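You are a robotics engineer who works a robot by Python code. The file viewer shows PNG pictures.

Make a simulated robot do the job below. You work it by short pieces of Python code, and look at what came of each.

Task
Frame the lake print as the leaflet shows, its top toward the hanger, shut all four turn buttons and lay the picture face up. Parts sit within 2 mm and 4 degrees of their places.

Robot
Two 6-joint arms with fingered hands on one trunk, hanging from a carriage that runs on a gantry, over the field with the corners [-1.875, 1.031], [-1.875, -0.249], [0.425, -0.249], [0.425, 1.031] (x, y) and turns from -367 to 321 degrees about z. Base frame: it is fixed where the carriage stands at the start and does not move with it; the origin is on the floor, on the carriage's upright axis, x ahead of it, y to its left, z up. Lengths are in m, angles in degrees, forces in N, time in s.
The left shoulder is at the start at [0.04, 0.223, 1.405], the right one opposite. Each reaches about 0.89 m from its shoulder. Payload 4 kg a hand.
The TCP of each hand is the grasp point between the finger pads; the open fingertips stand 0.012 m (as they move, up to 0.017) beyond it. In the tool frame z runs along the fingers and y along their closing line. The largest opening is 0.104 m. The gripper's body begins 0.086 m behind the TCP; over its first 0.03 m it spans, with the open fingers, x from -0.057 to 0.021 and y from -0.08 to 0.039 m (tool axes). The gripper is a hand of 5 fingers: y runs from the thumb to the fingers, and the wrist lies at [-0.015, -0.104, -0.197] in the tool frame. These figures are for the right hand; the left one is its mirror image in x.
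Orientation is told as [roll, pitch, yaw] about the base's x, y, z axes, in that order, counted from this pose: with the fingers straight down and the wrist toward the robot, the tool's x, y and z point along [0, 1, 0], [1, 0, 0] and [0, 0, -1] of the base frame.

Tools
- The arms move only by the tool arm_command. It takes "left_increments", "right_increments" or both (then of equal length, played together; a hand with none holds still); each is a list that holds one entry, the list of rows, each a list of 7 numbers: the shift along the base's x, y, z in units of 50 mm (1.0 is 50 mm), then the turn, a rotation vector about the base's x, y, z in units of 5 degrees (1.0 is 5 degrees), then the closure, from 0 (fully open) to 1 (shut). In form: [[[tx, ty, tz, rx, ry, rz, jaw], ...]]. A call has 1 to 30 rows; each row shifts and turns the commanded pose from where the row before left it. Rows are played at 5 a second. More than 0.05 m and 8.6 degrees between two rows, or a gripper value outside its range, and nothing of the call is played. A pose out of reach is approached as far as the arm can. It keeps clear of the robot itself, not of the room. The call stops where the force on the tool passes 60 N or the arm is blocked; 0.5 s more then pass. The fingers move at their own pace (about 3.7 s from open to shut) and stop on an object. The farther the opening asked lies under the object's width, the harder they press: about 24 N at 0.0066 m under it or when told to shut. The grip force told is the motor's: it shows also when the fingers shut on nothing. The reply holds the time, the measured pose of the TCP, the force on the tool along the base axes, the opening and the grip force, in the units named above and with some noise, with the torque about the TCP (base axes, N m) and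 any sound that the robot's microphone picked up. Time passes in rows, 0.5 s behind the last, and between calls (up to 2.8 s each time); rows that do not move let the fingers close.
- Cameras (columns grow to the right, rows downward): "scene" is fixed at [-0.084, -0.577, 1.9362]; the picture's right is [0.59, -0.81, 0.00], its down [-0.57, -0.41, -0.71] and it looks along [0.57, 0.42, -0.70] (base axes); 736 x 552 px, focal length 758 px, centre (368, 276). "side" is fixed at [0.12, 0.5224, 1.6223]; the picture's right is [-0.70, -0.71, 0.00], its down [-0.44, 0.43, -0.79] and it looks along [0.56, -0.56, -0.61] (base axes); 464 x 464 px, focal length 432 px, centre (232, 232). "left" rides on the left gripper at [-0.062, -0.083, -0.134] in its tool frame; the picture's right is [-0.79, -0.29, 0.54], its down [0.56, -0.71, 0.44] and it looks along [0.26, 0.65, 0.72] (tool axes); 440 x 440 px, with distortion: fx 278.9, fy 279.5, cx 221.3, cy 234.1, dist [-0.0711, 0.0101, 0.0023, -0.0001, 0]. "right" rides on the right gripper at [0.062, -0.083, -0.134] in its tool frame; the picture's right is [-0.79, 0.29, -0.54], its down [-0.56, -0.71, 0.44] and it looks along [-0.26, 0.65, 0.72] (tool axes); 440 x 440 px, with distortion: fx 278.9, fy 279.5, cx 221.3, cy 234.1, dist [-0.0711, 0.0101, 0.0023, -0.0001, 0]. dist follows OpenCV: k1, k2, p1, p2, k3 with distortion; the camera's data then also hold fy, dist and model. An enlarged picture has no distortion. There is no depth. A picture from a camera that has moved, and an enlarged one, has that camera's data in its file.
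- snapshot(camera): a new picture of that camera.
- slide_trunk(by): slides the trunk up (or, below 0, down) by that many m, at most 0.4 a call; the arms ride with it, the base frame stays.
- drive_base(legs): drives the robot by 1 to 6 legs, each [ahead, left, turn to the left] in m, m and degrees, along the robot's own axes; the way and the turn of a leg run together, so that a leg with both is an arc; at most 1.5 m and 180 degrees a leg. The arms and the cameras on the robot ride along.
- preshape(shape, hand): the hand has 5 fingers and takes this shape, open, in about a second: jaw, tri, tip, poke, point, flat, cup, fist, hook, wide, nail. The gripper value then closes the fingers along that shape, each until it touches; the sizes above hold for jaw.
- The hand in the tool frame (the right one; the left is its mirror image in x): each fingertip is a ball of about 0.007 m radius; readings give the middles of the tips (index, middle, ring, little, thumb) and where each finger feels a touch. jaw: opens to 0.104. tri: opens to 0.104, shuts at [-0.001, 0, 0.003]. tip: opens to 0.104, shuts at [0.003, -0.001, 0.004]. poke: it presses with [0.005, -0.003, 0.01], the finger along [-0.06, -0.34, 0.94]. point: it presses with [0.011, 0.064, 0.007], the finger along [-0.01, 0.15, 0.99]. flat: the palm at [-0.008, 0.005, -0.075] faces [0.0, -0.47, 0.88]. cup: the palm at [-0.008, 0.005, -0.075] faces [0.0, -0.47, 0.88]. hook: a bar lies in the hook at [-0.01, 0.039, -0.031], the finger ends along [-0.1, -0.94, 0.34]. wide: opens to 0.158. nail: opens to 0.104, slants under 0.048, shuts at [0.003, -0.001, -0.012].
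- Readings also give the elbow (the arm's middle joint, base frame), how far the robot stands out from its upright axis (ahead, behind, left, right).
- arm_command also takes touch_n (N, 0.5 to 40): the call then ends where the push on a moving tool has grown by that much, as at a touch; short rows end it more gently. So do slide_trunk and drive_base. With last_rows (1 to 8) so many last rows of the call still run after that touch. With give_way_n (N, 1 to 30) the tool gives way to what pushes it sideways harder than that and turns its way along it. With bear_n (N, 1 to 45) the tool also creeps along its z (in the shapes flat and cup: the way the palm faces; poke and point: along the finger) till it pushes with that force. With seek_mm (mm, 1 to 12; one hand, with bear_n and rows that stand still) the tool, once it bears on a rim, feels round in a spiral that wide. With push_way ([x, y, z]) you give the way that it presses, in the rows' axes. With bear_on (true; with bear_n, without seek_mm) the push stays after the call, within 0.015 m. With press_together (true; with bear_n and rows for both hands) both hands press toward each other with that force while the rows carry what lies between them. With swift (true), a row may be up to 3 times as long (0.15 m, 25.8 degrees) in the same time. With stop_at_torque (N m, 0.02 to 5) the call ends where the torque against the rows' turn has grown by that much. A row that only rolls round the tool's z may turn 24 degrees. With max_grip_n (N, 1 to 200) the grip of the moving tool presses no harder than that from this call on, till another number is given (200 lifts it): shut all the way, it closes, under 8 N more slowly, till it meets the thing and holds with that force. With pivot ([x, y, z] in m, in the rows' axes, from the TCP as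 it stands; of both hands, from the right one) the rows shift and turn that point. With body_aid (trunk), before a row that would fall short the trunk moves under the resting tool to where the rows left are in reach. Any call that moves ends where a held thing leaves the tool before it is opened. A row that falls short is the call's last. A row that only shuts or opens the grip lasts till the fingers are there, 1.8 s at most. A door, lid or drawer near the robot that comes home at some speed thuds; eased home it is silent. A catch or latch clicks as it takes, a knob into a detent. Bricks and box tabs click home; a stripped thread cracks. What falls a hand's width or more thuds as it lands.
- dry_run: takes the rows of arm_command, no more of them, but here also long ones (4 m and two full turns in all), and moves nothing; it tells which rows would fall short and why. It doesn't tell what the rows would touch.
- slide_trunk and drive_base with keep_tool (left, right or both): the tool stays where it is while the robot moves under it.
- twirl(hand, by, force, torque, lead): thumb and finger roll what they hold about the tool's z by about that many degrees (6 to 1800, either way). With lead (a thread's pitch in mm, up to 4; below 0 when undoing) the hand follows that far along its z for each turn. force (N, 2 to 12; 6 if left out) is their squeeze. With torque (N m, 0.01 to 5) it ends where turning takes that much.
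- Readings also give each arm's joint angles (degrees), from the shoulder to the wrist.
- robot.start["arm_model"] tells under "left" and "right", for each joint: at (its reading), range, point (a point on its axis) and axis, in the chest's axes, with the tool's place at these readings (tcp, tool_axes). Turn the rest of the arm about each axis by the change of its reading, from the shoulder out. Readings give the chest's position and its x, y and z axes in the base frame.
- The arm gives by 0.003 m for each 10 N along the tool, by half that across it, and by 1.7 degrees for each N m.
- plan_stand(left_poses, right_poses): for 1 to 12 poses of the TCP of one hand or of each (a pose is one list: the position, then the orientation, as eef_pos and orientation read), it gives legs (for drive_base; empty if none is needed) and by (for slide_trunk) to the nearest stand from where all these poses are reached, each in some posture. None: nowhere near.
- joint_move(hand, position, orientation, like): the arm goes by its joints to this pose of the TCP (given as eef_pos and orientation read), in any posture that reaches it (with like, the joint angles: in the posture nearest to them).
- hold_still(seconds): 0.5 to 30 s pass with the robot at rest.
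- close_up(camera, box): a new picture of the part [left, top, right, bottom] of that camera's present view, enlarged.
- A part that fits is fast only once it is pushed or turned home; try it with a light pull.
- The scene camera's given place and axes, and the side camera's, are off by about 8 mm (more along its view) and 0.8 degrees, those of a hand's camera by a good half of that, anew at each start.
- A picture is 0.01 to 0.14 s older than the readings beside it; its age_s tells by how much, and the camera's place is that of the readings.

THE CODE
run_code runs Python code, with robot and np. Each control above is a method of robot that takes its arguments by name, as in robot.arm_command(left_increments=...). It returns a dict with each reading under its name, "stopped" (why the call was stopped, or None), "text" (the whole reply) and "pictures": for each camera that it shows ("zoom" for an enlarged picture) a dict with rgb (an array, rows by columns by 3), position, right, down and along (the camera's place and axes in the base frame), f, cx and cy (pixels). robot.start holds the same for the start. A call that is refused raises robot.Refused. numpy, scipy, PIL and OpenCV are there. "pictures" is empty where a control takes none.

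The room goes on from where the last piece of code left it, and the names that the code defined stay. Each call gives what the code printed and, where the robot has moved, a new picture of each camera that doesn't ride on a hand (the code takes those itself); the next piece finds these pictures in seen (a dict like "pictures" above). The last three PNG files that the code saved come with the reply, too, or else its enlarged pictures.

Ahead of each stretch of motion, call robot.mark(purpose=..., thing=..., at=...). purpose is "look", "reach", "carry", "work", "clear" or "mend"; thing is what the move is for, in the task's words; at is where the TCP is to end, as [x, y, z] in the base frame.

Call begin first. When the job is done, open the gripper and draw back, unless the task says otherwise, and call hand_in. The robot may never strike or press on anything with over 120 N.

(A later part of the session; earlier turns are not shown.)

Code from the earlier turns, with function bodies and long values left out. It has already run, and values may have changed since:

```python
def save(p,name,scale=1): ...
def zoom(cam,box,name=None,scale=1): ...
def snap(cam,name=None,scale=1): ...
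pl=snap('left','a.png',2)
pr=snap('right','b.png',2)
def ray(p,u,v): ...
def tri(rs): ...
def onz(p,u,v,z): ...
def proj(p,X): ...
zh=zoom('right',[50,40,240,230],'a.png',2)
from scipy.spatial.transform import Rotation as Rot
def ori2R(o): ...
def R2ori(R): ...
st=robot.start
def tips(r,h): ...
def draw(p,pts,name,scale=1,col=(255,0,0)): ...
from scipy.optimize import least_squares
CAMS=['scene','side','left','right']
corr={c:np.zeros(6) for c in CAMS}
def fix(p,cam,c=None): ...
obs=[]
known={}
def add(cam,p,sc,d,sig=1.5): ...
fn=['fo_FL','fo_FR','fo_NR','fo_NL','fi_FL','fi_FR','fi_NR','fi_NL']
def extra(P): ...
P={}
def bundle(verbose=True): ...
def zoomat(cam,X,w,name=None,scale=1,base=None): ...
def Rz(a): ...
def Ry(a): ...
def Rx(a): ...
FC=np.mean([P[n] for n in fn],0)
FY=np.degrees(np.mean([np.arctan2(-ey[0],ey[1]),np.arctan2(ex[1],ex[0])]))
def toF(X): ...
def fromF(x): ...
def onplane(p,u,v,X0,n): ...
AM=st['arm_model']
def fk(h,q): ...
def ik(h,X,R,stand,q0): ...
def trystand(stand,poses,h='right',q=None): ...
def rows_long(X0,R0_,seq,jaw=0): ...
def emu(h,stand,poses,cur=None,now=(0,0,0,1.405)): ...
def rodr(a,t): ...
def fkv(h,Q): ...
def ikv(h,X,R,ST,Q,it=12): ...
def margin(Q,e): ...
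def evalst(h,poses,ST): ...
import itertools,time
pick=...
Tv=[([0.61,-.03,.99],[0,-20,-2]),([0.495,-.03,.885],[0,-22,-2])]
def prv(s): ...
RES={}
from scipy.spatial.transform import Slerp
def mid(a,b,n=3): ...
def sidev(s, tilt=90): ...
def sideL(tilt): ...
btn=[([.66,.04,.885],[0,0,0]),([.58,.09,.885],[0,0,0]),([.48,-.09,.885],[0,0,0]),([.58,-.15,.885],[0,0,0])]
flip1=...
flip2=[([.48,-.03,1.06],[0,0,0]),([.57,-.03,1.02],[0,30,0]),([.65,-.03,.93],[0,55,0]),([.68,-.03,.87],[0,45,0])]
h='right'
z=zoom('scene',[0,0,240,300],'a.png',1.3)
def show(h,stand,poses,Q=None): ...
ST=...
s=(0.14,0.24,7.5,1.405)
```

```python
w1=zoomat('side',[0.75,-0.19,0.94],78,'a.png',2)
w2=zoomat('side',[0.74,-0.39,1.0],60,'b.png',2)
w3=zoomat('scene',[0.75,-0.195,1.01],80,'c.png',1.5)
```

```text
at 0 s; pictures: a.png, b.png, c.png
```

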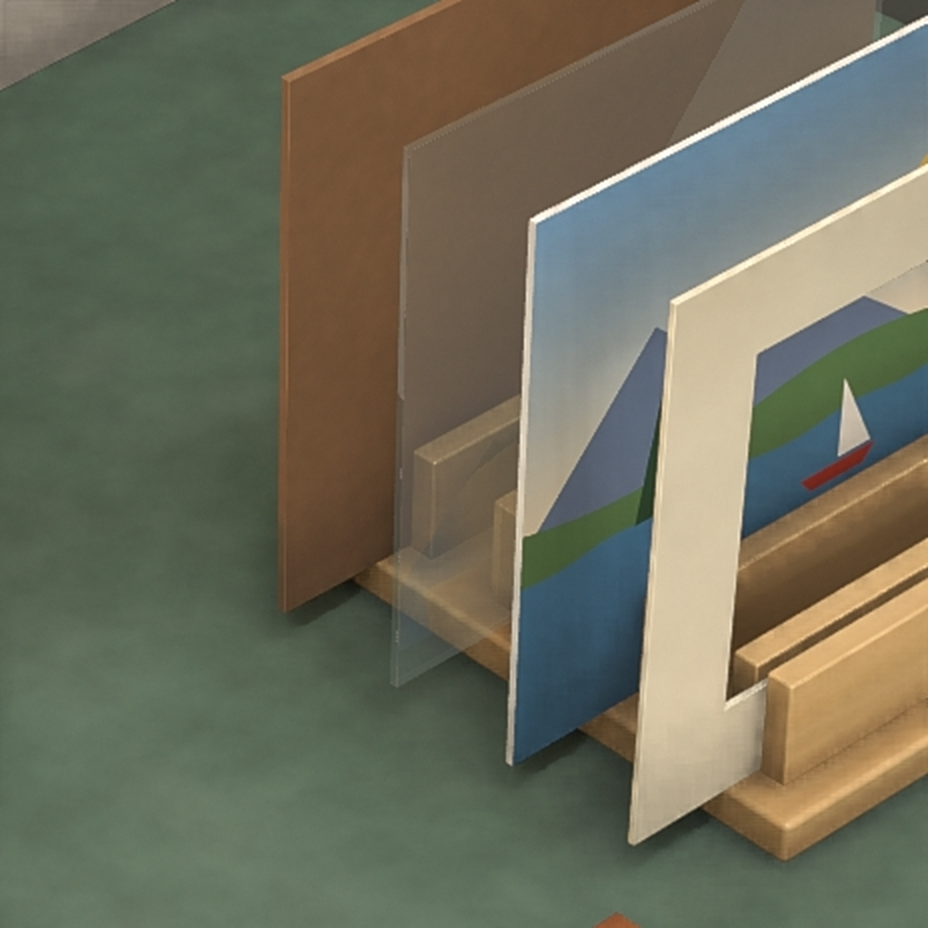

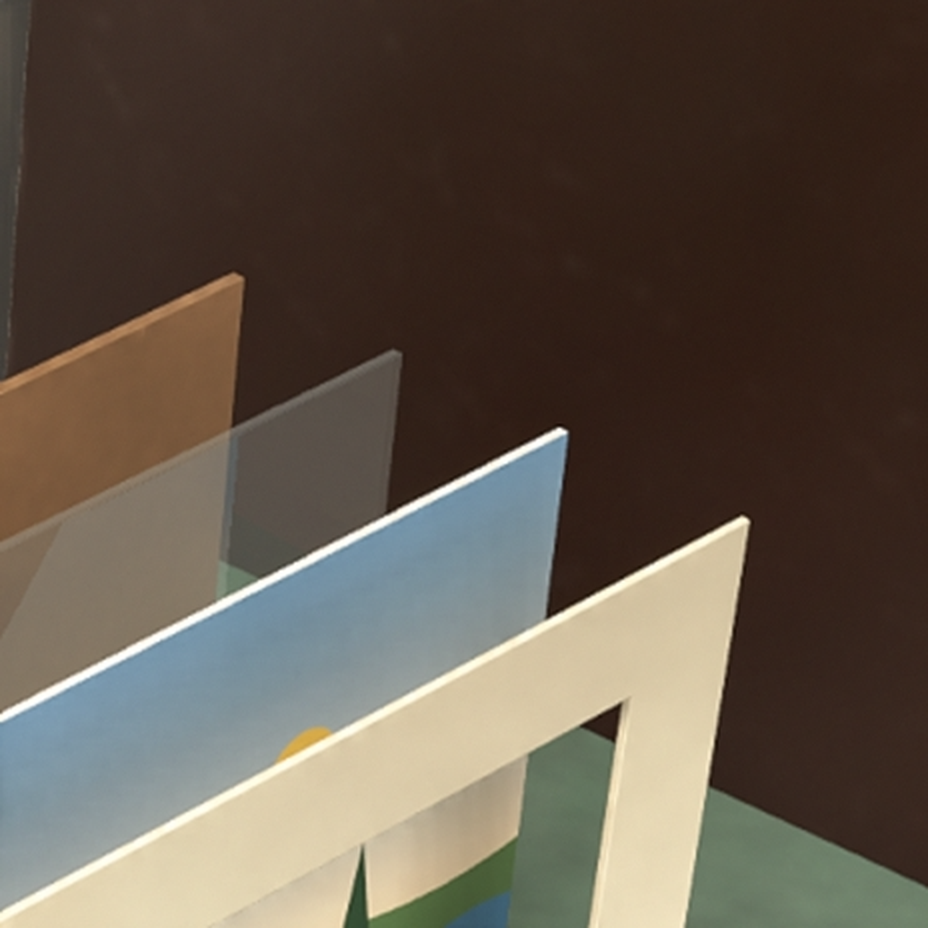

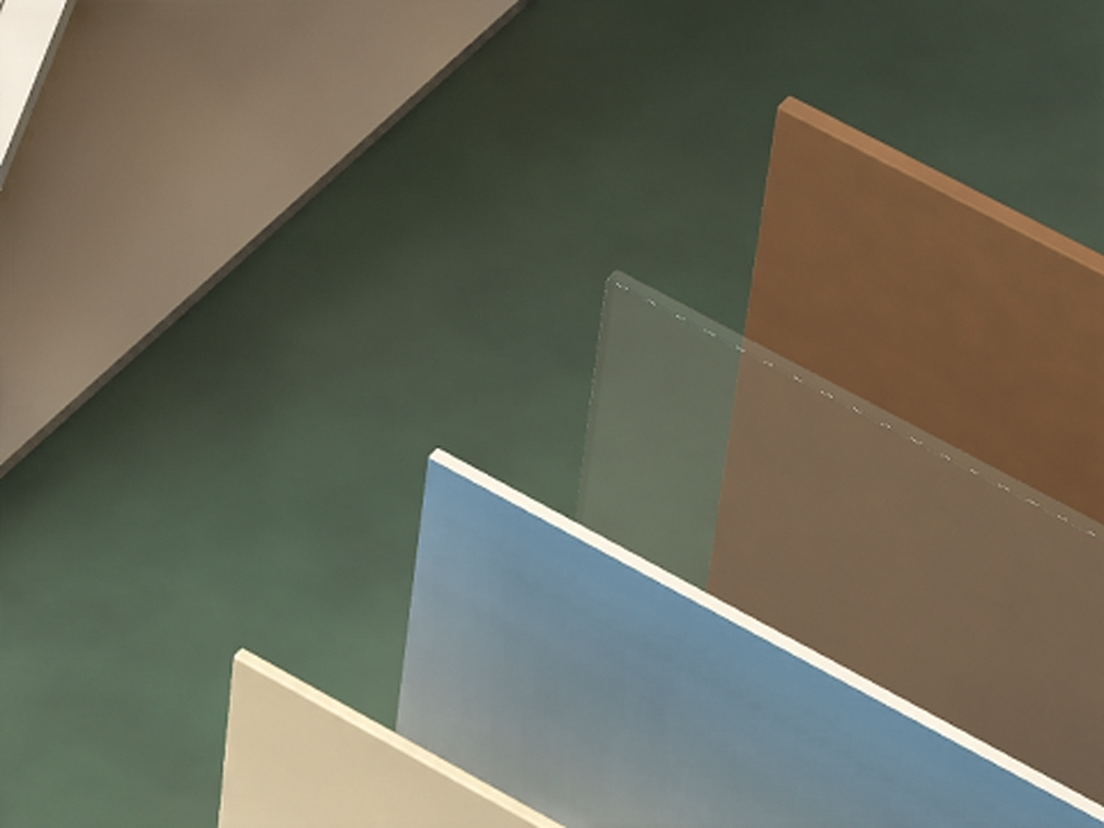

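```python
g3=fix(w3,'scene');g1=fix(w1,'side');g2=fix(w2,'side')
RY=-3.2
for n,a,b,tl_,bl,tr_ in[('mat',(234,657),(243,648),(674,304),(635,846),(749,521)),('pr',(428,457),(437,448),(536,224),(513,767),(568,433)),('gl',(606,279),(616,270),(410,152),(398,688),(402,355)),('bk',(778,107),(790,95),(290,82),(286,614),(244,279))]:
    A=onz(g3,a[0]/1.5,a[1]/1.5,1.0153);B=onz(g3,b[0]/1.5,b[1]/1.5,1.0153)
    TL=tri([ray(g3,a[0]/1.5,a[1]/1.5),ray(g1,tl_[0]/2,tl_[1]/2)])
    BL=onplane(g1,bl[0]/2,bl[1]/2,TL[0],Rz(RY)@[0,1,0]);TR=onz(g2,tr_[0]/2,tr_[1]/2,TL[0][2])
    print(n,'thick',(Rz(RY).T@(B-A)),TL,Rz(RY).T@(BL-TL[0]),Rz(RY).T@(TR-TL[0]))
robot.mark(purpose='reach',thing='glass pane',at=[0.766,-0.292,1.005])
r=robot.drive_base(legs=[[0.137,0.21,9]])
print(r['text'])
```

```text
mat thick [ 0.0019 -0.      0.    ] (array([ 0.6885, -0.186 ,  1.0148]), [0.00014495263484780963, 0.00014495263484783728]) [ 0.0012  0.     -0.1506] [-0.0008 -0.2022  0.    ]
pr thick [ 0.002 -0.    -0.   ] (array([ 0.7302, -0.1883,  1.0151]), [0.00012255439991598307, 0.0001225543999160806]) [-0.0006 -0.     -0.1516] [-0.0007 -0.2022  0.    ]
gl thick [ 0.0021 -0.0001  0.    ] (array([ 0.7699, -0.1907,  1.0148]), [0.0001148606783257068, 0.00011486067832565648]) [-0.0009  0.     -0.1507] [-0.0006 -0.202   0.    ]
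bk thick [ 0.0028 -0.      0.    ] (array([ 0.8093, -0.1931,  1.0148]), [7.465135097525715e-05, 7.465135097529843e-05]) [-0.0005  0.     -0.1512] [-0.0005 -0.2019  0.    ]
t: 2.1
left_eef_pos: [0.636, 0.7325, 1.1428]
left_orientation: [0.0, 0.0, 9.3]
left_contact_force: [0.8, -0.6, 0.1]
left_moment: [0.02, 0.05, 0.01]
left_finger_gap: 0.104
left_grip_force: 0.1
left_shape: jaw
left_fingertips: [[-0.0106, 0.058, 0.0031], [0.01, 0.0588, 0.0042], [0.031, 0.0596, -0.0001], [0.0548, 0.0551, -0.0176], [0.0003, -0.0589, 0.0022]]
left_joint angles: [32.2, 27.7, 0.0, 97.9, 27.6, -92.1, 3.7]
left_elbow: [0.2822, 0.6344, 1.1631]
right_eef_pos: [0.6372, -0.1247, 1.1422]
right_orientation: [-0.1, 0.0, 9.2]
right_contact_force: [0.2, -0.4, -0.3]
right_moment: [-0.01, 0.01, 0.0]
right_finger_gap: 0.1038
right_grip_force: 0.1
right_shape: jaw
right_fingertips: [[0.011, 0.0584, 0.0033], [-0.0104, 0.0588, 0.004], [-0.031, 0.0588, 0.0], [-0.0547, 0.0554, -0.0186], [0.0005, -0.0588, 0.0022]]
right_joint angles: [-7.1, 72.0, 0.0, 128.7, 48.3, -66.2, 40.6]
right_elbow: [0.2654, -0.3147, 1.2956]
trunk travel left (down, up): [-0.578, 0.222]
robot x, y, heading: [0.1189, 0.2169, 9.1]
stands out: [0.668, 0.094, 0.488, 0.629]
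chest position: [0.1188, 0.218, 1.4047]
chest axes: [[0.9871, 0.1602, 0.0001], [-0.1602, 0.9871, 0.0003], [-0.0001, -0.0003, 1.0]]
at 2 s; pictures: scene, side
```

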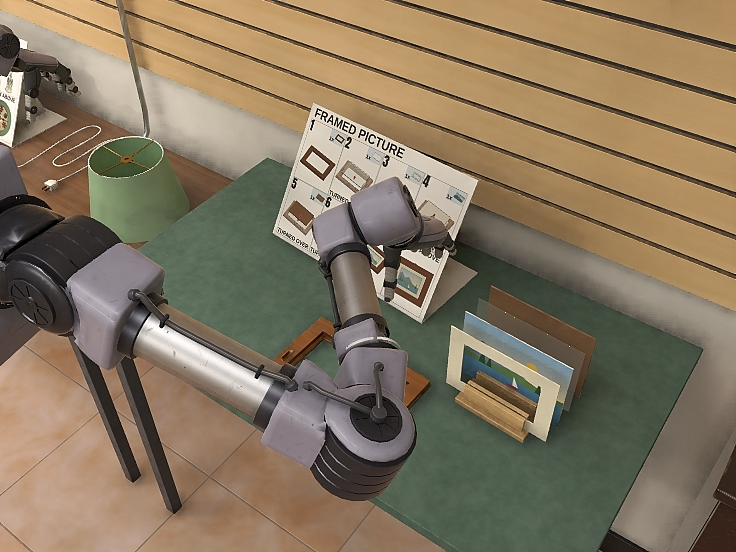

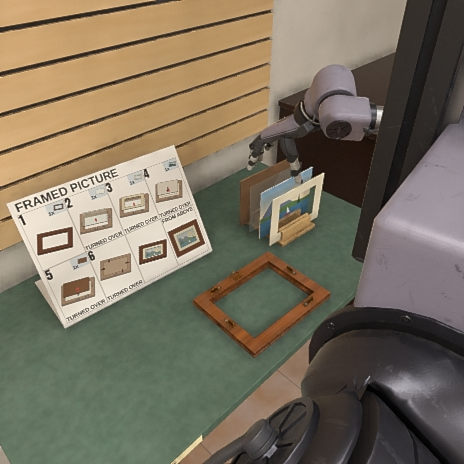

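```python
r1=r
h1=snap('right','a.png',2)
k1=zoomat('side',r['right_eef_pos'],80);draw(fix(k1,'side'),tips(r,'right'),'b.png',2)
k2=zoomat('scene',r['right_eef_pos'],120);draw(fix(k2,'scene'),tips(r,'right'),'c.png',1.5)
print(robot.dry_run(right_increments=[[[1,0,0,0,0,0,0]]])['text'],tips(r,'right'))
```

```text
every row is in reach
right fingertips at the last pose, as now bent (base frame): [[0.744, -0.105, 1.14], [0.748, -0.125, 1.139], [0.751, -0.146, 1.143], [0.751, -0.17, 1.161], [0.63, -0.134, 1.141]] [[ 0.6931 -0.1045  1.1389]
 [ 0.6969 -0.1256  1.1382]
 [ 0.7002 -0.1459  1.1423]
 [ 0.7006 -0.1698  1.1609]
 [ 0.5791 -0.1336  1.14  ]]
at 2 s; pictures: scene, side, a.png, b.png, c.png
```

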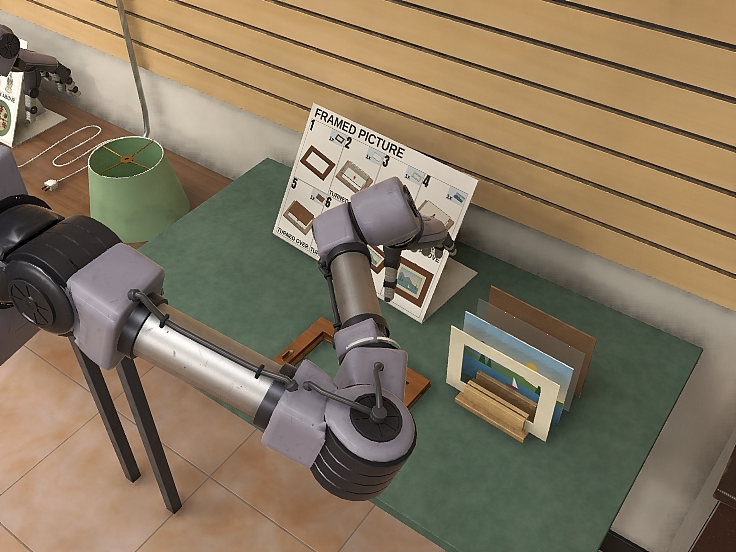

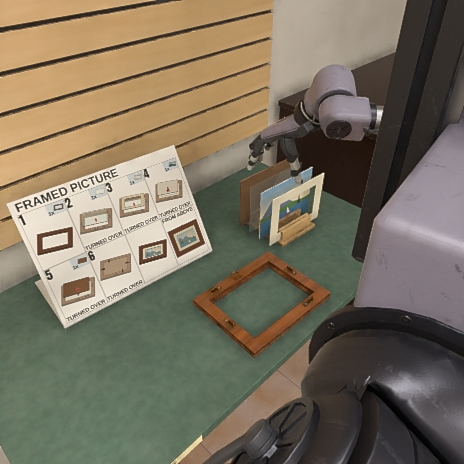

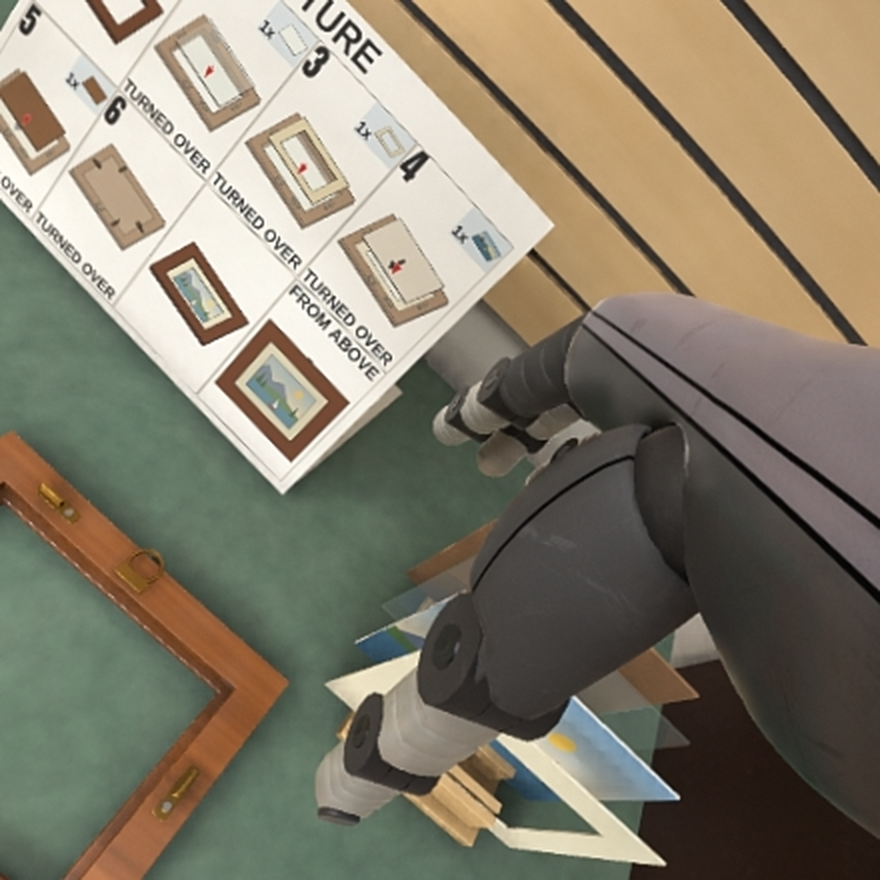

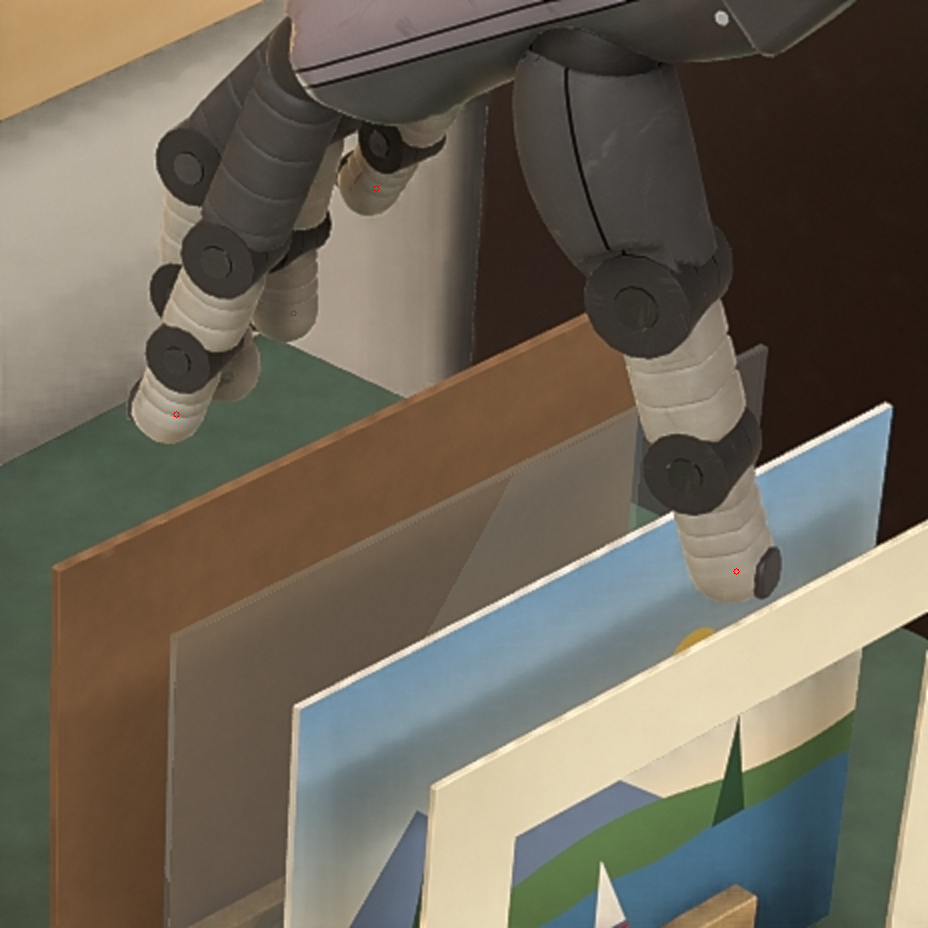

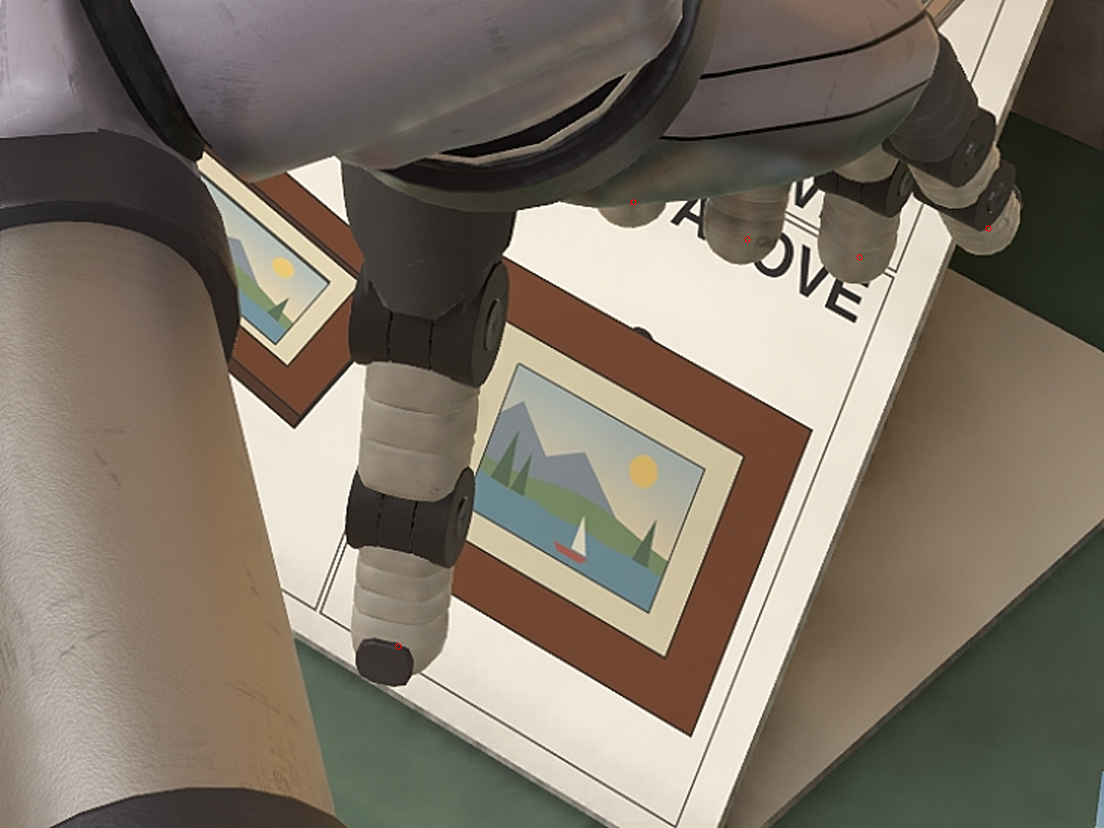

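```python
t1=tips(r1,'right')
for i,n in enumerate('imrlt'): known['R1'+n]=t1[i]
add('side',k1,2,{'R1t':(728,563),'R1i':(168,409),'R1m':(225,370),'R1r':(285,308),'R1l':(369,186)},6)
add('scene',k2,1.5,{'R1t':(398,641),'R1m':(745,230),'R1r':(856,248),'R1l':(983,222)},6)
add('right',h1,2,{'lf_TR':(554,225),'lf_BR':(282,493),'fo_FR':(289,682),'fo_FL':(12,431),'fi_FR':(232,689),'g2':(209,177),'g3':(296,274),'mat_L':(325,684),'mat_R':(665,864),'pr_L':(356,640),'pr_R':(679,798),'gl_L':(382,605),'gl_R':(689,743),'bk_L':(407,571),'bk_R':(698,695)},2.5)
bundle(False)
for c in CAMS: print(c,np.degrees(corr[c][:3]).round(2),(corr[c][3:]*1000).round(1))
def updF():
    global FC,FY
    FC=np.mean([P[n] for n in fn],0)
    ey=(P['fo_FL']+P['fo_NL']+P['fi_FL']+P['fi_NL']-P['fo_FR']-P['fo_NR']-P['fi_FR']-P['fi_NR'])
    ex=(P['fo_FL']-P['fo_NL']+P['fi_FL']-P['fi_NL']+P['fo_FR']-P['fo_NR']+P['fi_FR']-P['fi_NR'])
    FY=np.degrees(np.mean([np.arctan2(-ey[0],ey[1]),np.arctan2(ex[1],ex[0])]))
updF();print(FC,FY,P['tb_FR'])
for n in('mat','pr','gl','bk'):
    d=P[n+'_L']-P[n+'_R'];print(n,(P[n+'_L']+P[n+'_R'])/2,np.degrees(np.arctan2(-d[0],d[1])),np.linalg.norm(d))
def meas(h='right',n=6):
    rs=[robot.snapshot(camera='side') for _ in range(n)]
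    if h+'_eef_pos' not in rs[0]: print(rs[0].keys());return None
    X=np.array([q[h+'_eef_pos'] for q in rs]);R=Rot.from_matrix([ori2R(q[h+'_orientation']) for q in rs]).mean().as_matrix()
    meas.last=rs[-1];meas.sd=X.std(0)
    return X.mean(0),R
print(meas(),getattr(meas,'sd',None))
```

```text
scene [ 1.17 -0.3   0.45] [ 4.9 -5.7 -7.3]
side [-0.41 -0.14  0.24] [ 2.5 -1.3 -7.7]
left [ 0.    0.05 -0.04] [ 1.8  2.6 -0.4]
right [-0.42 -0.33 -0.83] [ 3.7 -1.  -0.4]
[ 0.5757 -0.0295  0.8668] -2.358948396277791 [ 1.0507 -0.533   0.8484]
mat [ 0.6831 -0.2877  1.0141] -2.838285136194183 0.2014205806345992
pr [ 0.7257 -0.2899  1.014 ] -2.9995311477495386 0.20210369231558292
gl [ 0.7654 -0.292   1.0139] -2.9052377412296426 0.20214601749564812
bk [ 0.8048 -0.2946  1.0138] -2.963186214979338 0.2020814353535609
dict_keys(['stopped', 'text', 'taken', 'pictures'])
None None
at 2 s; pictures: none, as the robot has not moved
```

```python
from scipy.interpolate import PchipInterpolator
last=r1;log=[]
def pose(r=None,h='right'):
    r=r or last
    return np.array(r[h+'_eef_pos']),ori2R(r[h+'_orientation'])
CMD={'right':[*pose(r1),0.0],'left':[*pose(r1,'left'),0.0]}
def gap(g): return float(np.clip(1-g/0.104,0,1))
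def plan(wps,h='right',v=0.03,w=6.0,n=None,ease=True,start=None):
    X0,R0_,j0=start or CMD[h]
    Xs=[X0];Rs=[R0_];Js=[j0]
    for wp in wps:
        Xs.append(np.array(wp[0],float));Rs.append(Rs[-1] if wp[1] is None else (ori2R(wp[1]) if np.ndim(wp[1])==1 else wp[1]));Js.append(Js[-1] if len(wp)<3 or wp[2] is None else wp[2])
    T=[0]
    for i in range(1,len(Xs)):
        vv=wps[i-1][3] if len(wps[i-1])>3 else v
        T.append(T[-1]+max(np.linalg.norm(Xs[i]-Xs[i-1])/vv,np.degrees(Rot.from_matrix(Rs[i]@Rs[i-1].T).magnitude())/w,0.3))
    N=n or int(np.ceil(T[-1]))+(2 if ease else 0)
    wt=np.ones(N)
    if ease and N>=4: wt[0]=wt[-1]=.35;wt[1]=wt[-2]=.75
    s=np.minimum(np.cumsum(wt)/wt.sum()*T[-1],T[-1])
    XP=PchipInterpolator(T,np.array(Xs))(s);RP=Slerp(T,Rot.from_matrix(Rs))(s).as_matrix()
    JP=[Js[min(int(np.searchsorted(T,t-1e-9)),len(Js)-1)] for t in s]
    return [(XP[i],RP[i],JP[i]) for i in range(N)]
def torows(path,h='right',start=None):
    X,R,_=start or CMD[h];rows=[]
    for X1,R1,j in path:
        rows.append([float(a) for a in list((X1-X)/.05)+list(np.degrees(Rot.from_matrix(R1@R.T).as_rotvec())/5)+[j]]);X,R=X1,R1
    return rows
def brief(r,h='right'):
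    print('t',r['t'],'stop',r['stopped'],'pos',r[h+'_eef_pos'],'ori',r[h+'_orientation'],'F',r[h+'_contact_force'],'M',r[h+'_moment'],'gap',r[h+'_finger_gap'],'grip',r[h+'_grip_force'],'q',r[h+'_joint angles'])
    for k in r:
        if k not in st and k not in('pictures',): print('   ',k,r[k])
def play(path,h='right',hold=0,**kw):
    global last
    path=list(path)+[path[-1]]*hold
    for i in range(0,len(path),30):
        part=path[i:i+30]
        r=robot.arm_command(**{h+'_increments':[torows(part,h)]},**kw);last=r;log.append(r)
        if r['stopped']:
            CMD[h]=[*pose(r,h),part[-1][2]];break
        CMD[h]=[part[-1][0].copy(),part[-1][1].copy(),part[-1][2]]
    brief(r,h);print('   err mm',((pose(r,h)[0]-CMD[h][0])*1000).round(1))
    return r
def dry(path,h='right'):
    k=int(np.ceil(len(path)/30));p=path[::-1][::k][::-1]
    return robot.dry_run(**{h+'_increments':[torows(p,h)]})['text'].split('\n')[0]
RY=-2.95
path=plan([([0.755,-0.275,1.075],[0,0,RY],gap(.014)),([0.7654,-0.292,1.036],None,None,.015)],v=.022)
print(len(path),dry(path))
r=play(path,hold=1)
print(r['right_fingertips'],r['pictures'].keys())
h2=snap('right','a.png',2)
k3=zoomat('side',np.array(r['right_eef_pos'])+[0,0,.02],70);draw(fix(k3,'side'),tips(r,'right'),'b.png',2)
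```

```text
15 every row is in reach
t 5.7 stop None pos [0.7665, -0.2935, 1.0364] ori [0.4, 0.2, -2.9] F [-0.1, 0.2, 1.0] M [0.0, -0.01, -0.01] gap 0.0126 grip 0.1 q [23.8, 44.0, 0.0, 74.4, 40.1, -65.4, 1.2]
    right joints allow a turn about the tool's z of [110.0, -50.0]
   err mm [ 1.1 -1.5  0.4]
[[0.0071, 0.0141, 0.0036], [-0.0094, 0.0139, 0.0035], [-0.0269, 0.0131, 0.0005], [-0.0461, 0.0158, -0.0123], [0.0002, -0.0159, 0.0028]] dict_keys([])
at 6 s; pictures: scene, side, a.png, b.png
```

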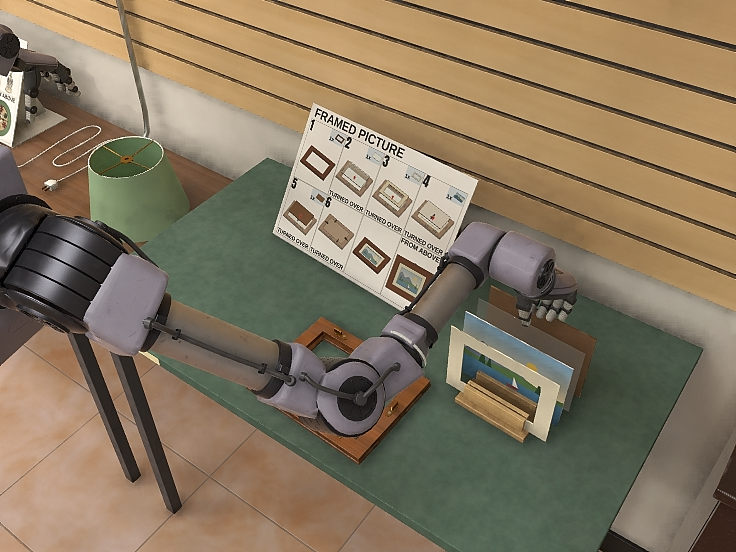

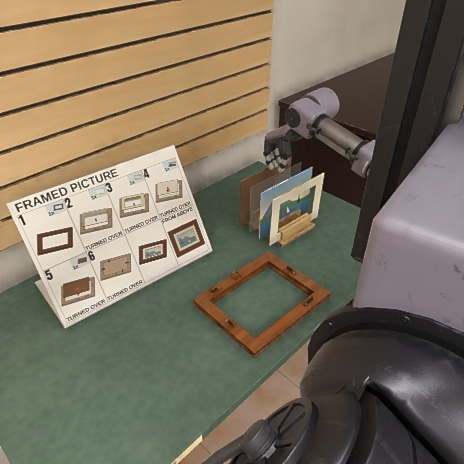

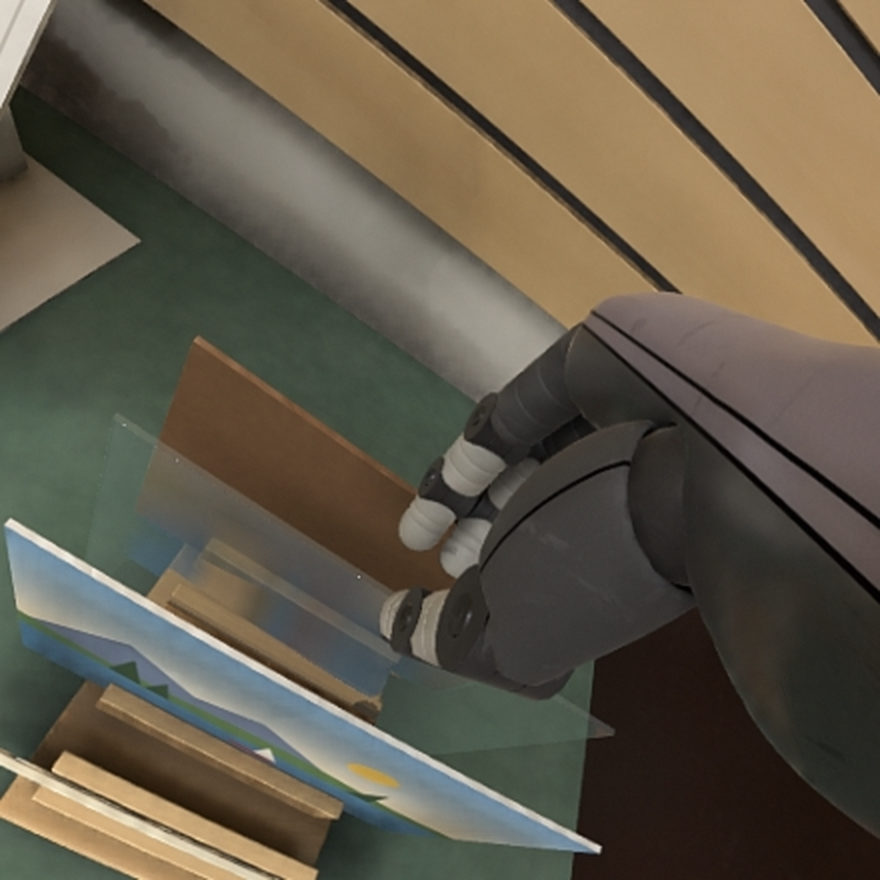

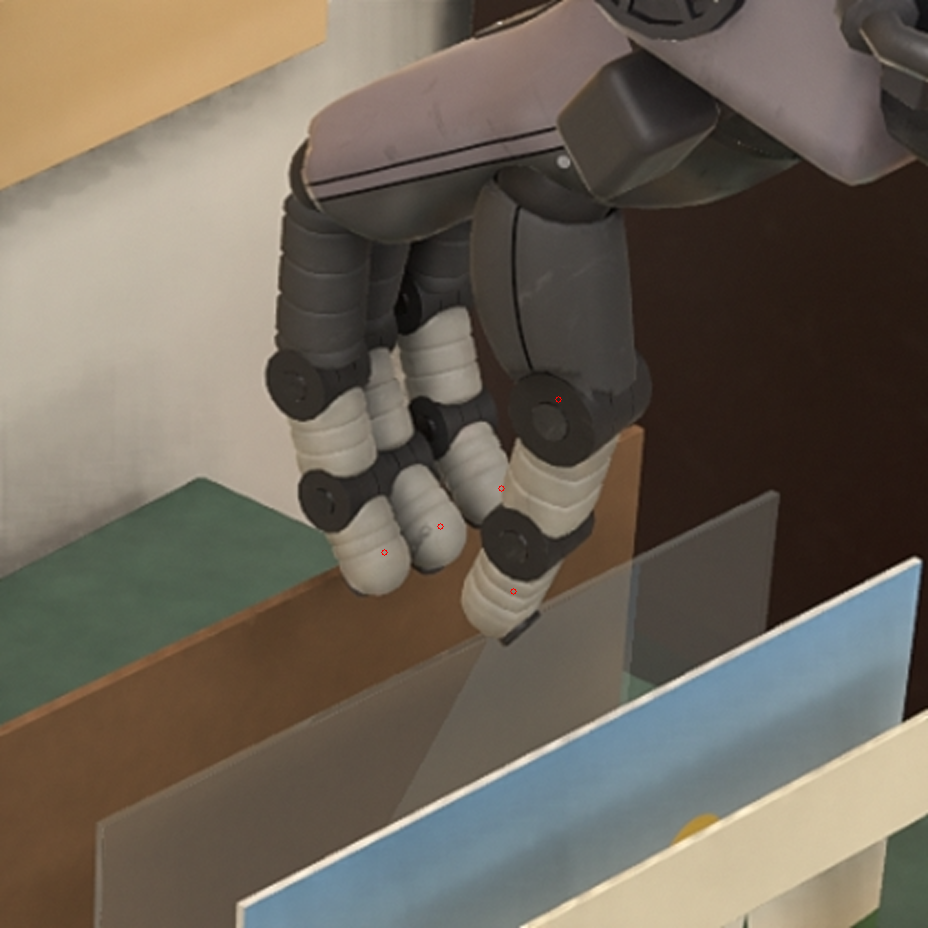

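```python
def camM(p):
    M=np.stack([p['right'],p['down'],p['along']],1);U,_,Vt=np.linalg.svd(M);return U@Vt
for p,rr in[(pr,st),(h1,r1),(h2,r)]:
    X,R=pose(rr);print(R.T@(p['position']-X),(R.T@camM(p)).T.ravel())
X,R=np.array(AM['right']['tcp'])+[0,0,1.4048],np.array(AM['right']['tool_axes']).T
print(R.T@(pr['position']-X),(R.T@camM(pr)).T.ravel())
for i in range(4):
    q=robot.snapshot(camera='right');print(q['pictures']['right']['position'],q['pictures']['right']['along'])
print(q['text'],q['taken'])
print(r['text'])
print(proj(fix(h2,'right'),[P[n] for n in('bk_L','gl_L','gl_R','pr_L','pr_R','lf_back')])*2)
f=fix(k3,'side');X,R=pose(r)
for n,uv,xo in[('tMCP',(547,421),.012),('tIP',(512,544),.010),('ttip',(500,600),0),('iPIP',(291,385),.019),('iDIP',(321,498),.017),('itip',(376,562),.007),('rDIP',(424,427),-.02),('rtip',(488,490),-.027)]:
    print(n,R.T@(onplane(f,uv[0]/2,uv[1]/2,X+R@[xo,0,0],R[:,0])-X))
```

```text
[ 0.0595 -0.0832 -0.134 ] [-0.7884  0.2878 -0.5437 -0.558  -0.7067  0.435  -0.259   0.6463  0.7178]
[ 0.061  -0.0814 -0.1353] [-0.7902  0.2904 -0.5397 -0.5575 -0.7063  0.4362 -0.2545  0.6455  0.7201]
[ 0.0623 -0.083  -0.135 ] [-0.7876  0.2884 -0.5446 -0.5594 -0.7052  0.4355 -0.2584  0.6477  0.7168]
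[ 0.0609 -0.0828 -0.134 ] [-0.7887  0.2881 -0.5431 -0.5576 -0.7074  0.4344 -0.259   0.6454  0.7186]
[ 0.6872 -0.228   1.1721] [ 0.6315 -0.2857 -0.7208]
[ 0.6872 -0.228   1.1721] [ 0.6315 -0.2857 -0.7208]
[ 0.6872 -0.228   1.1721] [ 0.6315 -0.2857 -0.7208]
[ 0.6872 -0.228   1.1721] [ 0.6315 -0.2857 -0.7208]
taken 
t: 5.7
left_eef_pos: [0.6361, 0.7326, 1.1426]
left_orientation: [0.0, 0.0, 9.3]
left_contact_force: [0.1, 0.3, -0.3]
left_moment: [-0.02, 0.0, 0.01]
left_finger_gap: 0.104
left_grip_force: 0.1
left_shape: jaw
left_fingertips: [[-0.0106, 0.058, 0.0031], [0.01, 0.0588, 0.0042], [0.031, 0.0596, -0.0001], [0.0548, 0.0551, -0.0176], [0.0003, -0.0589, 0.0022]]
left_joint angles: [32.2, 27.7, 0.0, 97.9, 27.6, -92.1, 3.7]
left_elbow: [0.2809, 0.6356, 1.164]
right_eef_pos: [0.7665, -0.2935, 1.0364]
right_orientation: [0.4, 0.2, -2.9]
right_contact_force: [-0.1, 0.2, 1.0]
right_moment: [0.0, -0.01, -0.01]
right_finger_gap: 0.0126
right_grip_force: 0.1
right_shape: jaw
right_fingertips: [[0.0071, 0.0141, 0.0036], [-0.0094, 0.0139, 0.0035], [-0.0269, 0.0131, 0.0005], [-0.0461, 0.0158, -0.0123], [0.0002, -0.0159, 0.0028]]
right_joint angles: [23.8, 44.0, 0.0, 74.4, 40.1, -65.4, 1.2]
right_elbow: [0.3571, -0.212, 1.1898]
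right joints allow a turn about the tool's z of: [110.0, -50.0]
trunk travel left (down, up): [-0.578, 0.222]
robot x, y, heading: [0.1192, 0.2173, 9.1]
stands out: [0.668, 0.094, 0.487, 0.674]
chest position: [0.119, 0.2182, 1.4047]
chest axes: [[0.9871, 0.1603, 0.0], [-0.1603, 0.9871, -0.0001], [0.0, 0.0001, 1.0]]
[[190.3452 346.8439]
 [108.3344 424.3856]
 [605.4475 736.1608]
 [  2.2163 530.5374]
 [589.7245 852.6279]
 [138.7595 244.4888]]
tMCP [ 0.012  -0.0315 -0.0464]
tIP [ 0.01   -0.0232 -0.0148]
ttip [ 0.     -0.0125  0.0065]
iPIP [ 0.019   0.0315 -0.0322]
iDIP [ 0.017   0.0234 -0.0088]
itip [0.007  0.0161 0.0069]
rDIP [-0.02    0.0295 -0.0096]
rtip [-0.027   0.0166  0.0026]
at 6 s; pictures: none, as the robot has not moved
```

```python
r2=r
k4=zoomat('scene',np.array(r['right_eef_pos']),90);draw(fix(k4,'scene'),tips(r,'right'),'a.png',1.5)
k5=zoom('right',[170,230,270,330]);draw(fix(k5,'right'),tips(r,'right'),'b.png',2)
```

```text
at 6 s; pictures: a.png, b.png
```

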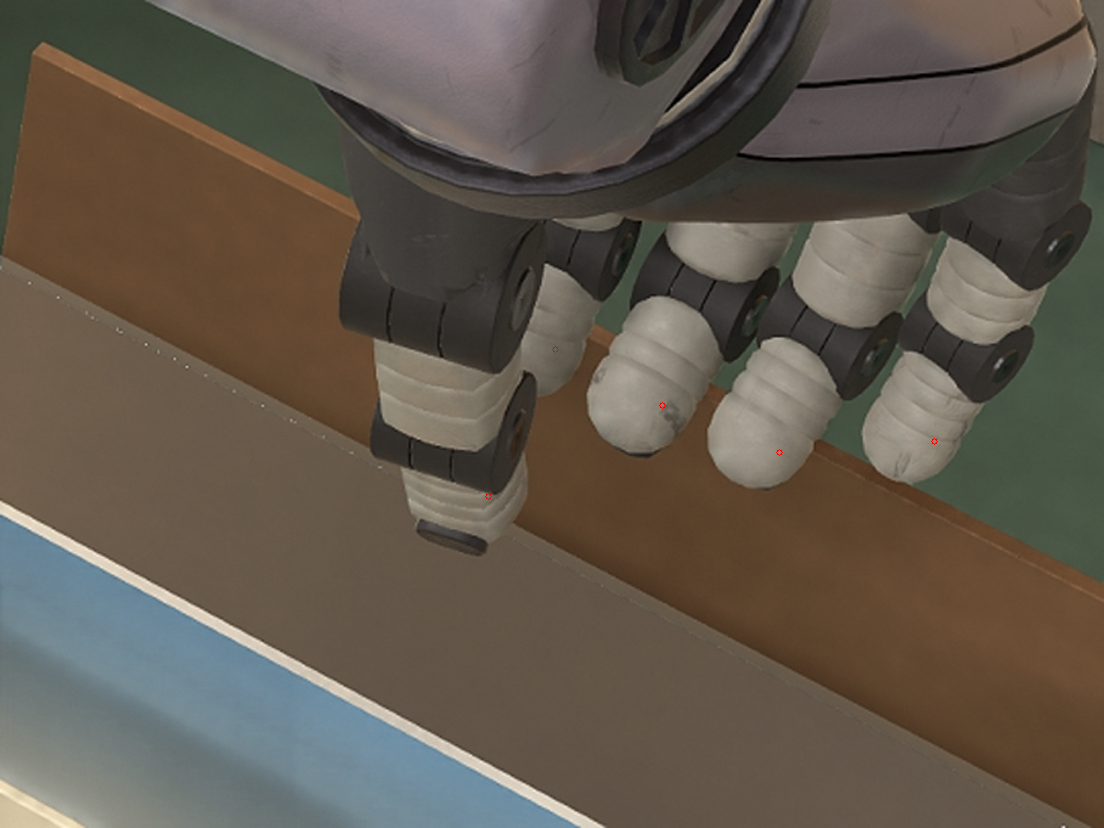

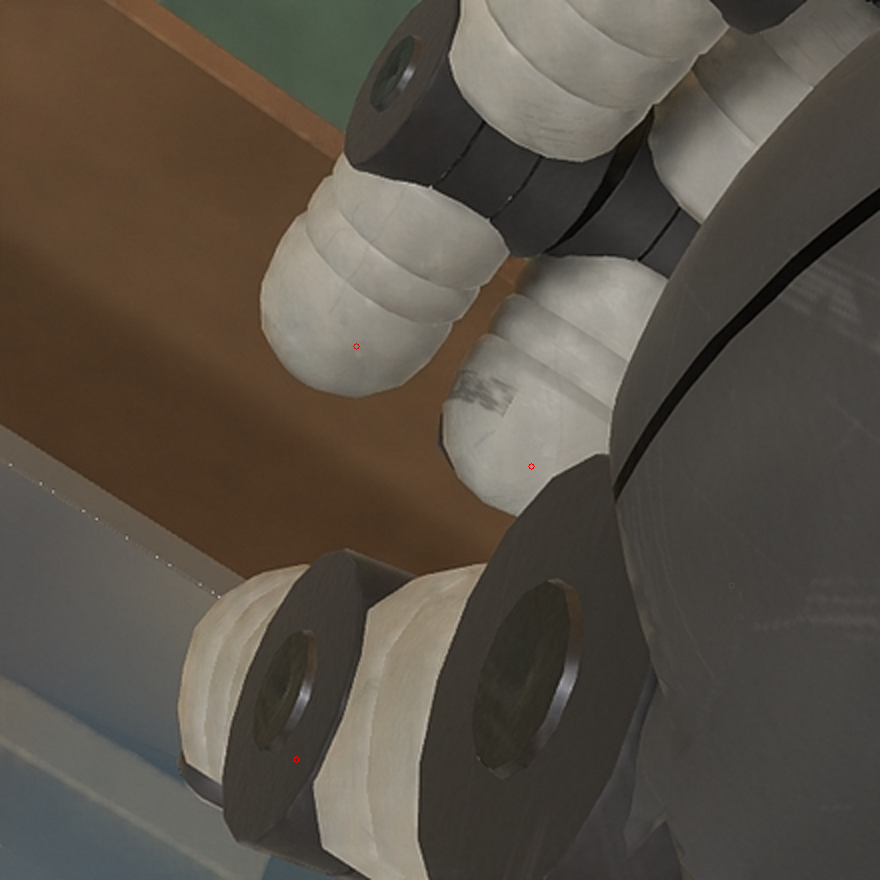

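```python
MP=np.array([0.0617,-0.083,-0.1342]);MR=camM({'right':[-0.7887,0.2886,-0.5428],'down':[-0.5581,-0.7064,0.4353],'along':[-0.2577,0.6462,0.7183]})
def hand_from_cam(p):
    R=camM(p)@MR.T;return np.array(p['position'])-R@MP,R
def at_hand(p,X,R):
    q=dict(p);q['position']=X+R@MP;q['right'],q['down'],q['along']=(R@MR).T;return q
def avgpose(ps): return np.mean([a for a,b in ps],0),Rot.from_matrix([b for a,b in ps]).mean().as_matrix()
HS={0:avgpose([pose(st),hand_from_cam(pr)]),1:avgpose([pose(r1),hand_from_cam(h1)]),2:avgpose([pose(r2),hand_from_cam(h2)])}
HD={k:np.zeros(6) for k in HS}
picstate={id(pr):0,id(zh):0,id(h1):1,id(h2):2,id(k5):2}
TT={}
for k,rr in[(0,st),(1,r1),(2,r2)]:
    for i,n in enumerate('imrlt'): TT['R%d%s'%(k,n)]=(k,np.array(rr['right_fingertips'][i]));known['R%d%s'%(k,n)]=None
add('scene',k4,1.5,{'R2m':(638,403),'R2r':(760,437),'R2l':(908,438),'R2i':(535,345),'R2t':(466,488)},5)
add('side',k3,2,{'R2t':(500,600),'R2i':(376,562),'R2m':(433,537)},5)
add('right',k5,2,{'R2i':(356,301),'R2m':(538,424),'R2t':(298,700)},12)
add('right',h2,2,{'bk_L':(197,338),'gl_L':(117,415),'gl_R':(613,734),'pr_L':(8,521),'pr_R':(600,850),'lf_back':(141,240)},1.5)
def hstate(k,d=None):
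    d=HD[k] if d is None else d
    return HS[k][0]+d[3:],Rot.from_rotvec(d[:3]).as_matrix()@HS[k][1]
def bundle(verbose=True):
    names=sorted({o[3] for o in obs if o[3] not in known});ks=sorted(HS)
    x0=[corr[c] for c in CAMS]+[HD.get(k,np.zeros(6)) for k in ks];off=24+6*len(ks)
    for n in names:
        if n in P: x0.append(P[n]);continue
        oo=[o for o in obs if o[3]==n]
        x0.append(tri([ray(fix(o[1],o[0]),*o[2]) for o in oo])[0] if len(oo)>1 else onz(fix(oo[0][1],oo[0][0]),*oo[0][2],0.85))
    x0=np.concatenate(x0);groups={}
    for k,o in enumerate(obs): groups.setdefault(id(o[1]),[]).append(k)
    def f(x,det=False):
        C={c:x[6*i:6*i+6] for i,c in enumerate(CAMS)};Dd={k:x[24+6*i:30+6*i] for i,k in enumerate(ks)}
        Hh={k:hstate(k,Dd[k]) for k in ks}
        Q={n:x[off+3*i:off+3+3*i] for i,n in enumerate(names)};Q.update(known)
        for n,(k,t) in TT.items(): Q[n]=Hh[k][0]+Hh[k][1]@t
        r=np.zeros((len(obs),2))
        for gi,g in groups.items():
            cam,p=obs[g[0]][:2]
            if gi in picstate: p=at_hand(p,*Hh[picstate[gi]])
            uv=proj(fix(p,cam,C[cam]),np.array([Q[obs[k][3]] for k in g]))
            r[g]=(uv-np.array([obs[k][2] for k in g]))/np.array([obs[k][4] for k in g])[:,None]
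        if det: return r,C,Q,Dd
        pri=[]
        for c in CAMS:
            s=1 if c in('scene','side') else .55
            pri+=list(C[c][:3]/np.radians(.8*s))+list(C[c][3:]/(np.array([.008,.008,.012])*s))
        for k in ks: pri+=list(Dd[k][:3]/np.radians(.12))+list(Dd[k][3:]/.0009)
        return np.concatenate([r.ravel(),pri,extra(Q)])
    sol=least_squares(f,x0,x_scale=0.001,loss='soft_l1',f_scale=2)
    r,C,Q,Dd=f(sol.x,True);corr.update(C);HD.update(Dd);P.update({n:Q[n] for n in names})
    for c in CAMS: print(c,np.degrees(C[c][:3]).round(2),(C[c][3:]*1000).round(1))
    for k in ks: print(k,np.degrees(Dd[k][:3]).round(2),(Dd[k][3:]*1000).round(1),hstate(k)[0],R2ori(hstate(k)[1]).round(2))
    print('rms',np.sqrt((r**2).mean()),[(obs[k][0],obs[k][3],r[k].round(1).tolist()) for k in range(len(obs)) if np.abs(r[k]).max()>1.8])
bundle();updF();print(FC,FY,P['tb_FR'])
for n in('mat','pr','gl','bk'):
    d=P[n+'_L']-P[n+'_R'];print(n,(P[n+'_L']+P[n+'_R'])/2,np.degrees(np.arctan2(-d[0],d[1])),np.linalg.norm(d))
```

```text
scene [ 1.25 -0.16  0.42] [ 2.8 -4.  -9.6]
side [-0.21 -0.02  0.3 ] [ 0.5  1.3 -7.7]
left [ 0.13  0.01 -0.11] [ 1.8  2.8 -0.7]
right [-0.11  0.   -0.7 ] [3.1 2.3 0.3]
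0 [ 0.07 -0.   -0.03] [-0.5 -0.4  0.2] [ 0.4578 -0.4216  1.1428] [ 0.04  0.08 -0.05]
1 [-0.03 -0.02  0.  ] [ 0.4 -0.4  0.3] [ 0.6384 -0.1251  1.1429] [-0.04  0.03  9.24]
2 [-0.05  0.03  0.05] [-0.1  1.3 -0.3] [ 0.7665 -0.2919  1.0366] [ 0.3   0.18 -2.82]
rms 5.802899019608109 [('right', 'mat_L', [41.7, -13.6]), ('right', 'pr_L', [42.8, -19.0]), ('right', 'gl_L', [43.2, -22.8]), ('right', 'bk_L', [42.5, -24.3]), ('scene', 'R2r', [-0.8, 2.1])]
[ 0.5766 -0.0304  0.8668] -2.475854379190171 [ 1.0506 -0.5351  0.8511]
mat [ 0.6831 -0.2889  1.015 ] -2.9567178766210915 0.2016889381039716
pr [ 0.7259 -0.2912  1.015 ] -3.150376144376776 0.20254141221489663
gl [ 0.7657 -0.2934  1.0149] -3.2182342403383624 0.2023224752332782
bk [ 0.8053 -0.296   1.0149] -3.1155029974656894 0.20255330069134403
at 6 s; pictures: none, as the robot has not moved
```

```python
for i,o in enumerate(obs):
    if o[1] is h1 and o[3].endswith('_L'): obs[i]=(o[0],o[1],o[2],o[3][:-2]+'_BL',o[4])
add('side',w1,2,{'pr_BL':(510,765),'gl_BL':(395,686),'bk_BL':(282,612),'mat_BL':(632,844)},2)
bundle();updF();print(FC,FY,P['tb_FR'])
for n in('mat','pr','gl','bk'):
    d=P[n+'_L']-P[n+'_R'];print(n,(P[n+'_L']+P[n+'_R'])/2,np.degrees(np.arctan2(-d[0],d[1])),np.linalg.norm(d),P[n+'_BL']-P[n+'_L'])
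for n in fn: print(n,toF(P[n]))
```

```text
scene [ 1.25 -0.15  0.43] [ 2.6 -4.1 -9.8]
side [-0.22 -0.01  0.29] [ 0.4  1.3 -7.6]
left [ 0.14 -0.02 -0.09] [ 1.9  2.8 -0.7]
right [-0.26 -0.12 -0.58] [3.4 2.  0.5]
0 [ 0.06 -0.08 -0.01] [-0.4 -0.3  0.3] [ 0.4579 -0.4215  1.143 ] [ 0.03  0.01 -0.03]
1 [-0.04  0.06  0.  ] [ 0.1 -0.4  0.1] [ 0.6381 -0.1251  1.1426] [-0.03  0.11  9.24]
2 [-0.05  0.03  0.03] [ 0.   1.2 -0.2] [ 0.7667 -0.292   1.0367] [ 0.3   0.18 -2.84]
rms 0.3947482016580987 [('scene', 'R2r', [-0.7, 1.9])]
[ 0.5764 -0.0304  0.8669] -2.480394665217144 [ 1.0507 -0.5354  0.8508]
mat [ 0.6834 -0.2889  1.0149] -3.215609118798163 0.20179820039596177 [ 0.0017  0.     -0.1517]
pr [ 0.726  -0.2912  1.0149] -3.305856194572504 0.20258600705996108 [ 0.0003 -0.0014 -0.1537]
gl [ 0.7658 -0.2935  1.0148] -3.383602892633016 0.2023077782121277 [-0.0008 -0.0007 -0.1523]
bk [ 0.8054 -0.2961  1.0149] -3.258198686763128 0.20253686179237348 [ 0.0009 -0.0014 -0.1539]
fo_FL [0.1027 0.1286 0.    ]
fo_FR [ 0.1035 -0.1289  0.    ]
fo_NR [-0.1032 -0.1291 -0.0001]
fo_NL [-0.1038  0.1294 -0.    ]
fi_FL [0.077  0.1022 0.    ]
fi_FR [ 0.0768 -0.1021 -0.    ]
fi_NR [-0.0768 -0.1022  0.    ]
fi_NL [-0.0763  0.1021  0.    ]
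at 6 s; pictures: none, as the robot has not moved
```

```python
X,R=hstate(2)
fs=fix(k4,'scene');fd=fix(k3,'side')
def joint(uvs,uvd,hw):
    o1,d1=ray(fs,uvs[0]/1.5,uvs[1]/1.5);o2,d2=ray(fd,uvd[0]/2,uvd[1]/2)
    Y,e=tri([(o1+R[:,0]*hw,d1),(o2-R[:,0]*hw,d2)]);return R.T@(Y-X),e
for hw in(.008,.0095): print('ringDIP',joint((876,353),(424,427),hw),'thumbIP',joint((516,432),(512,544),hw),'tMCP',joint((522,296),(547,421),hw+.003))
for xo in(-.017,-.019): print('midDIP',R.T@(onplane(fs,757/1.5,313/1.5,X+R@[xo,0,0],R[:,0])-X))
```

```text
ringDIP (array([-0.0273,  0.0262, -0.0128]), [0.00032175796351867483, 0.00032175796351844525]) thumbIP (array([ 0.0007, -0.023 , -0.0174]), [0.0014387938938517108, 0.001438793893851605]) tMCP (array([ 0.0027, -0.0334, -0.0514]), [0.0019639976802501118, 0.0019639976802500914])
ringDIP (array([-0.0264,  0.0242, -0.0146]), [0.00014453046328545273, 0.00014453046328552615]) thumbIP (array([ 0.0015, -0.0248, -0.0192]), [0.001600412263767105, 0.0016004122637668244]) tMCP (array([ 0.0035, -0.0353, -0.0531]), [0.002131957878479039, 0.0021319578784791304])
midDIP [-0.017   0.0291 -0.0058]
midDIP [-0.019   0.0235 -0.0117]
at 6 s; pictures: none, as the robot has not moved
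```

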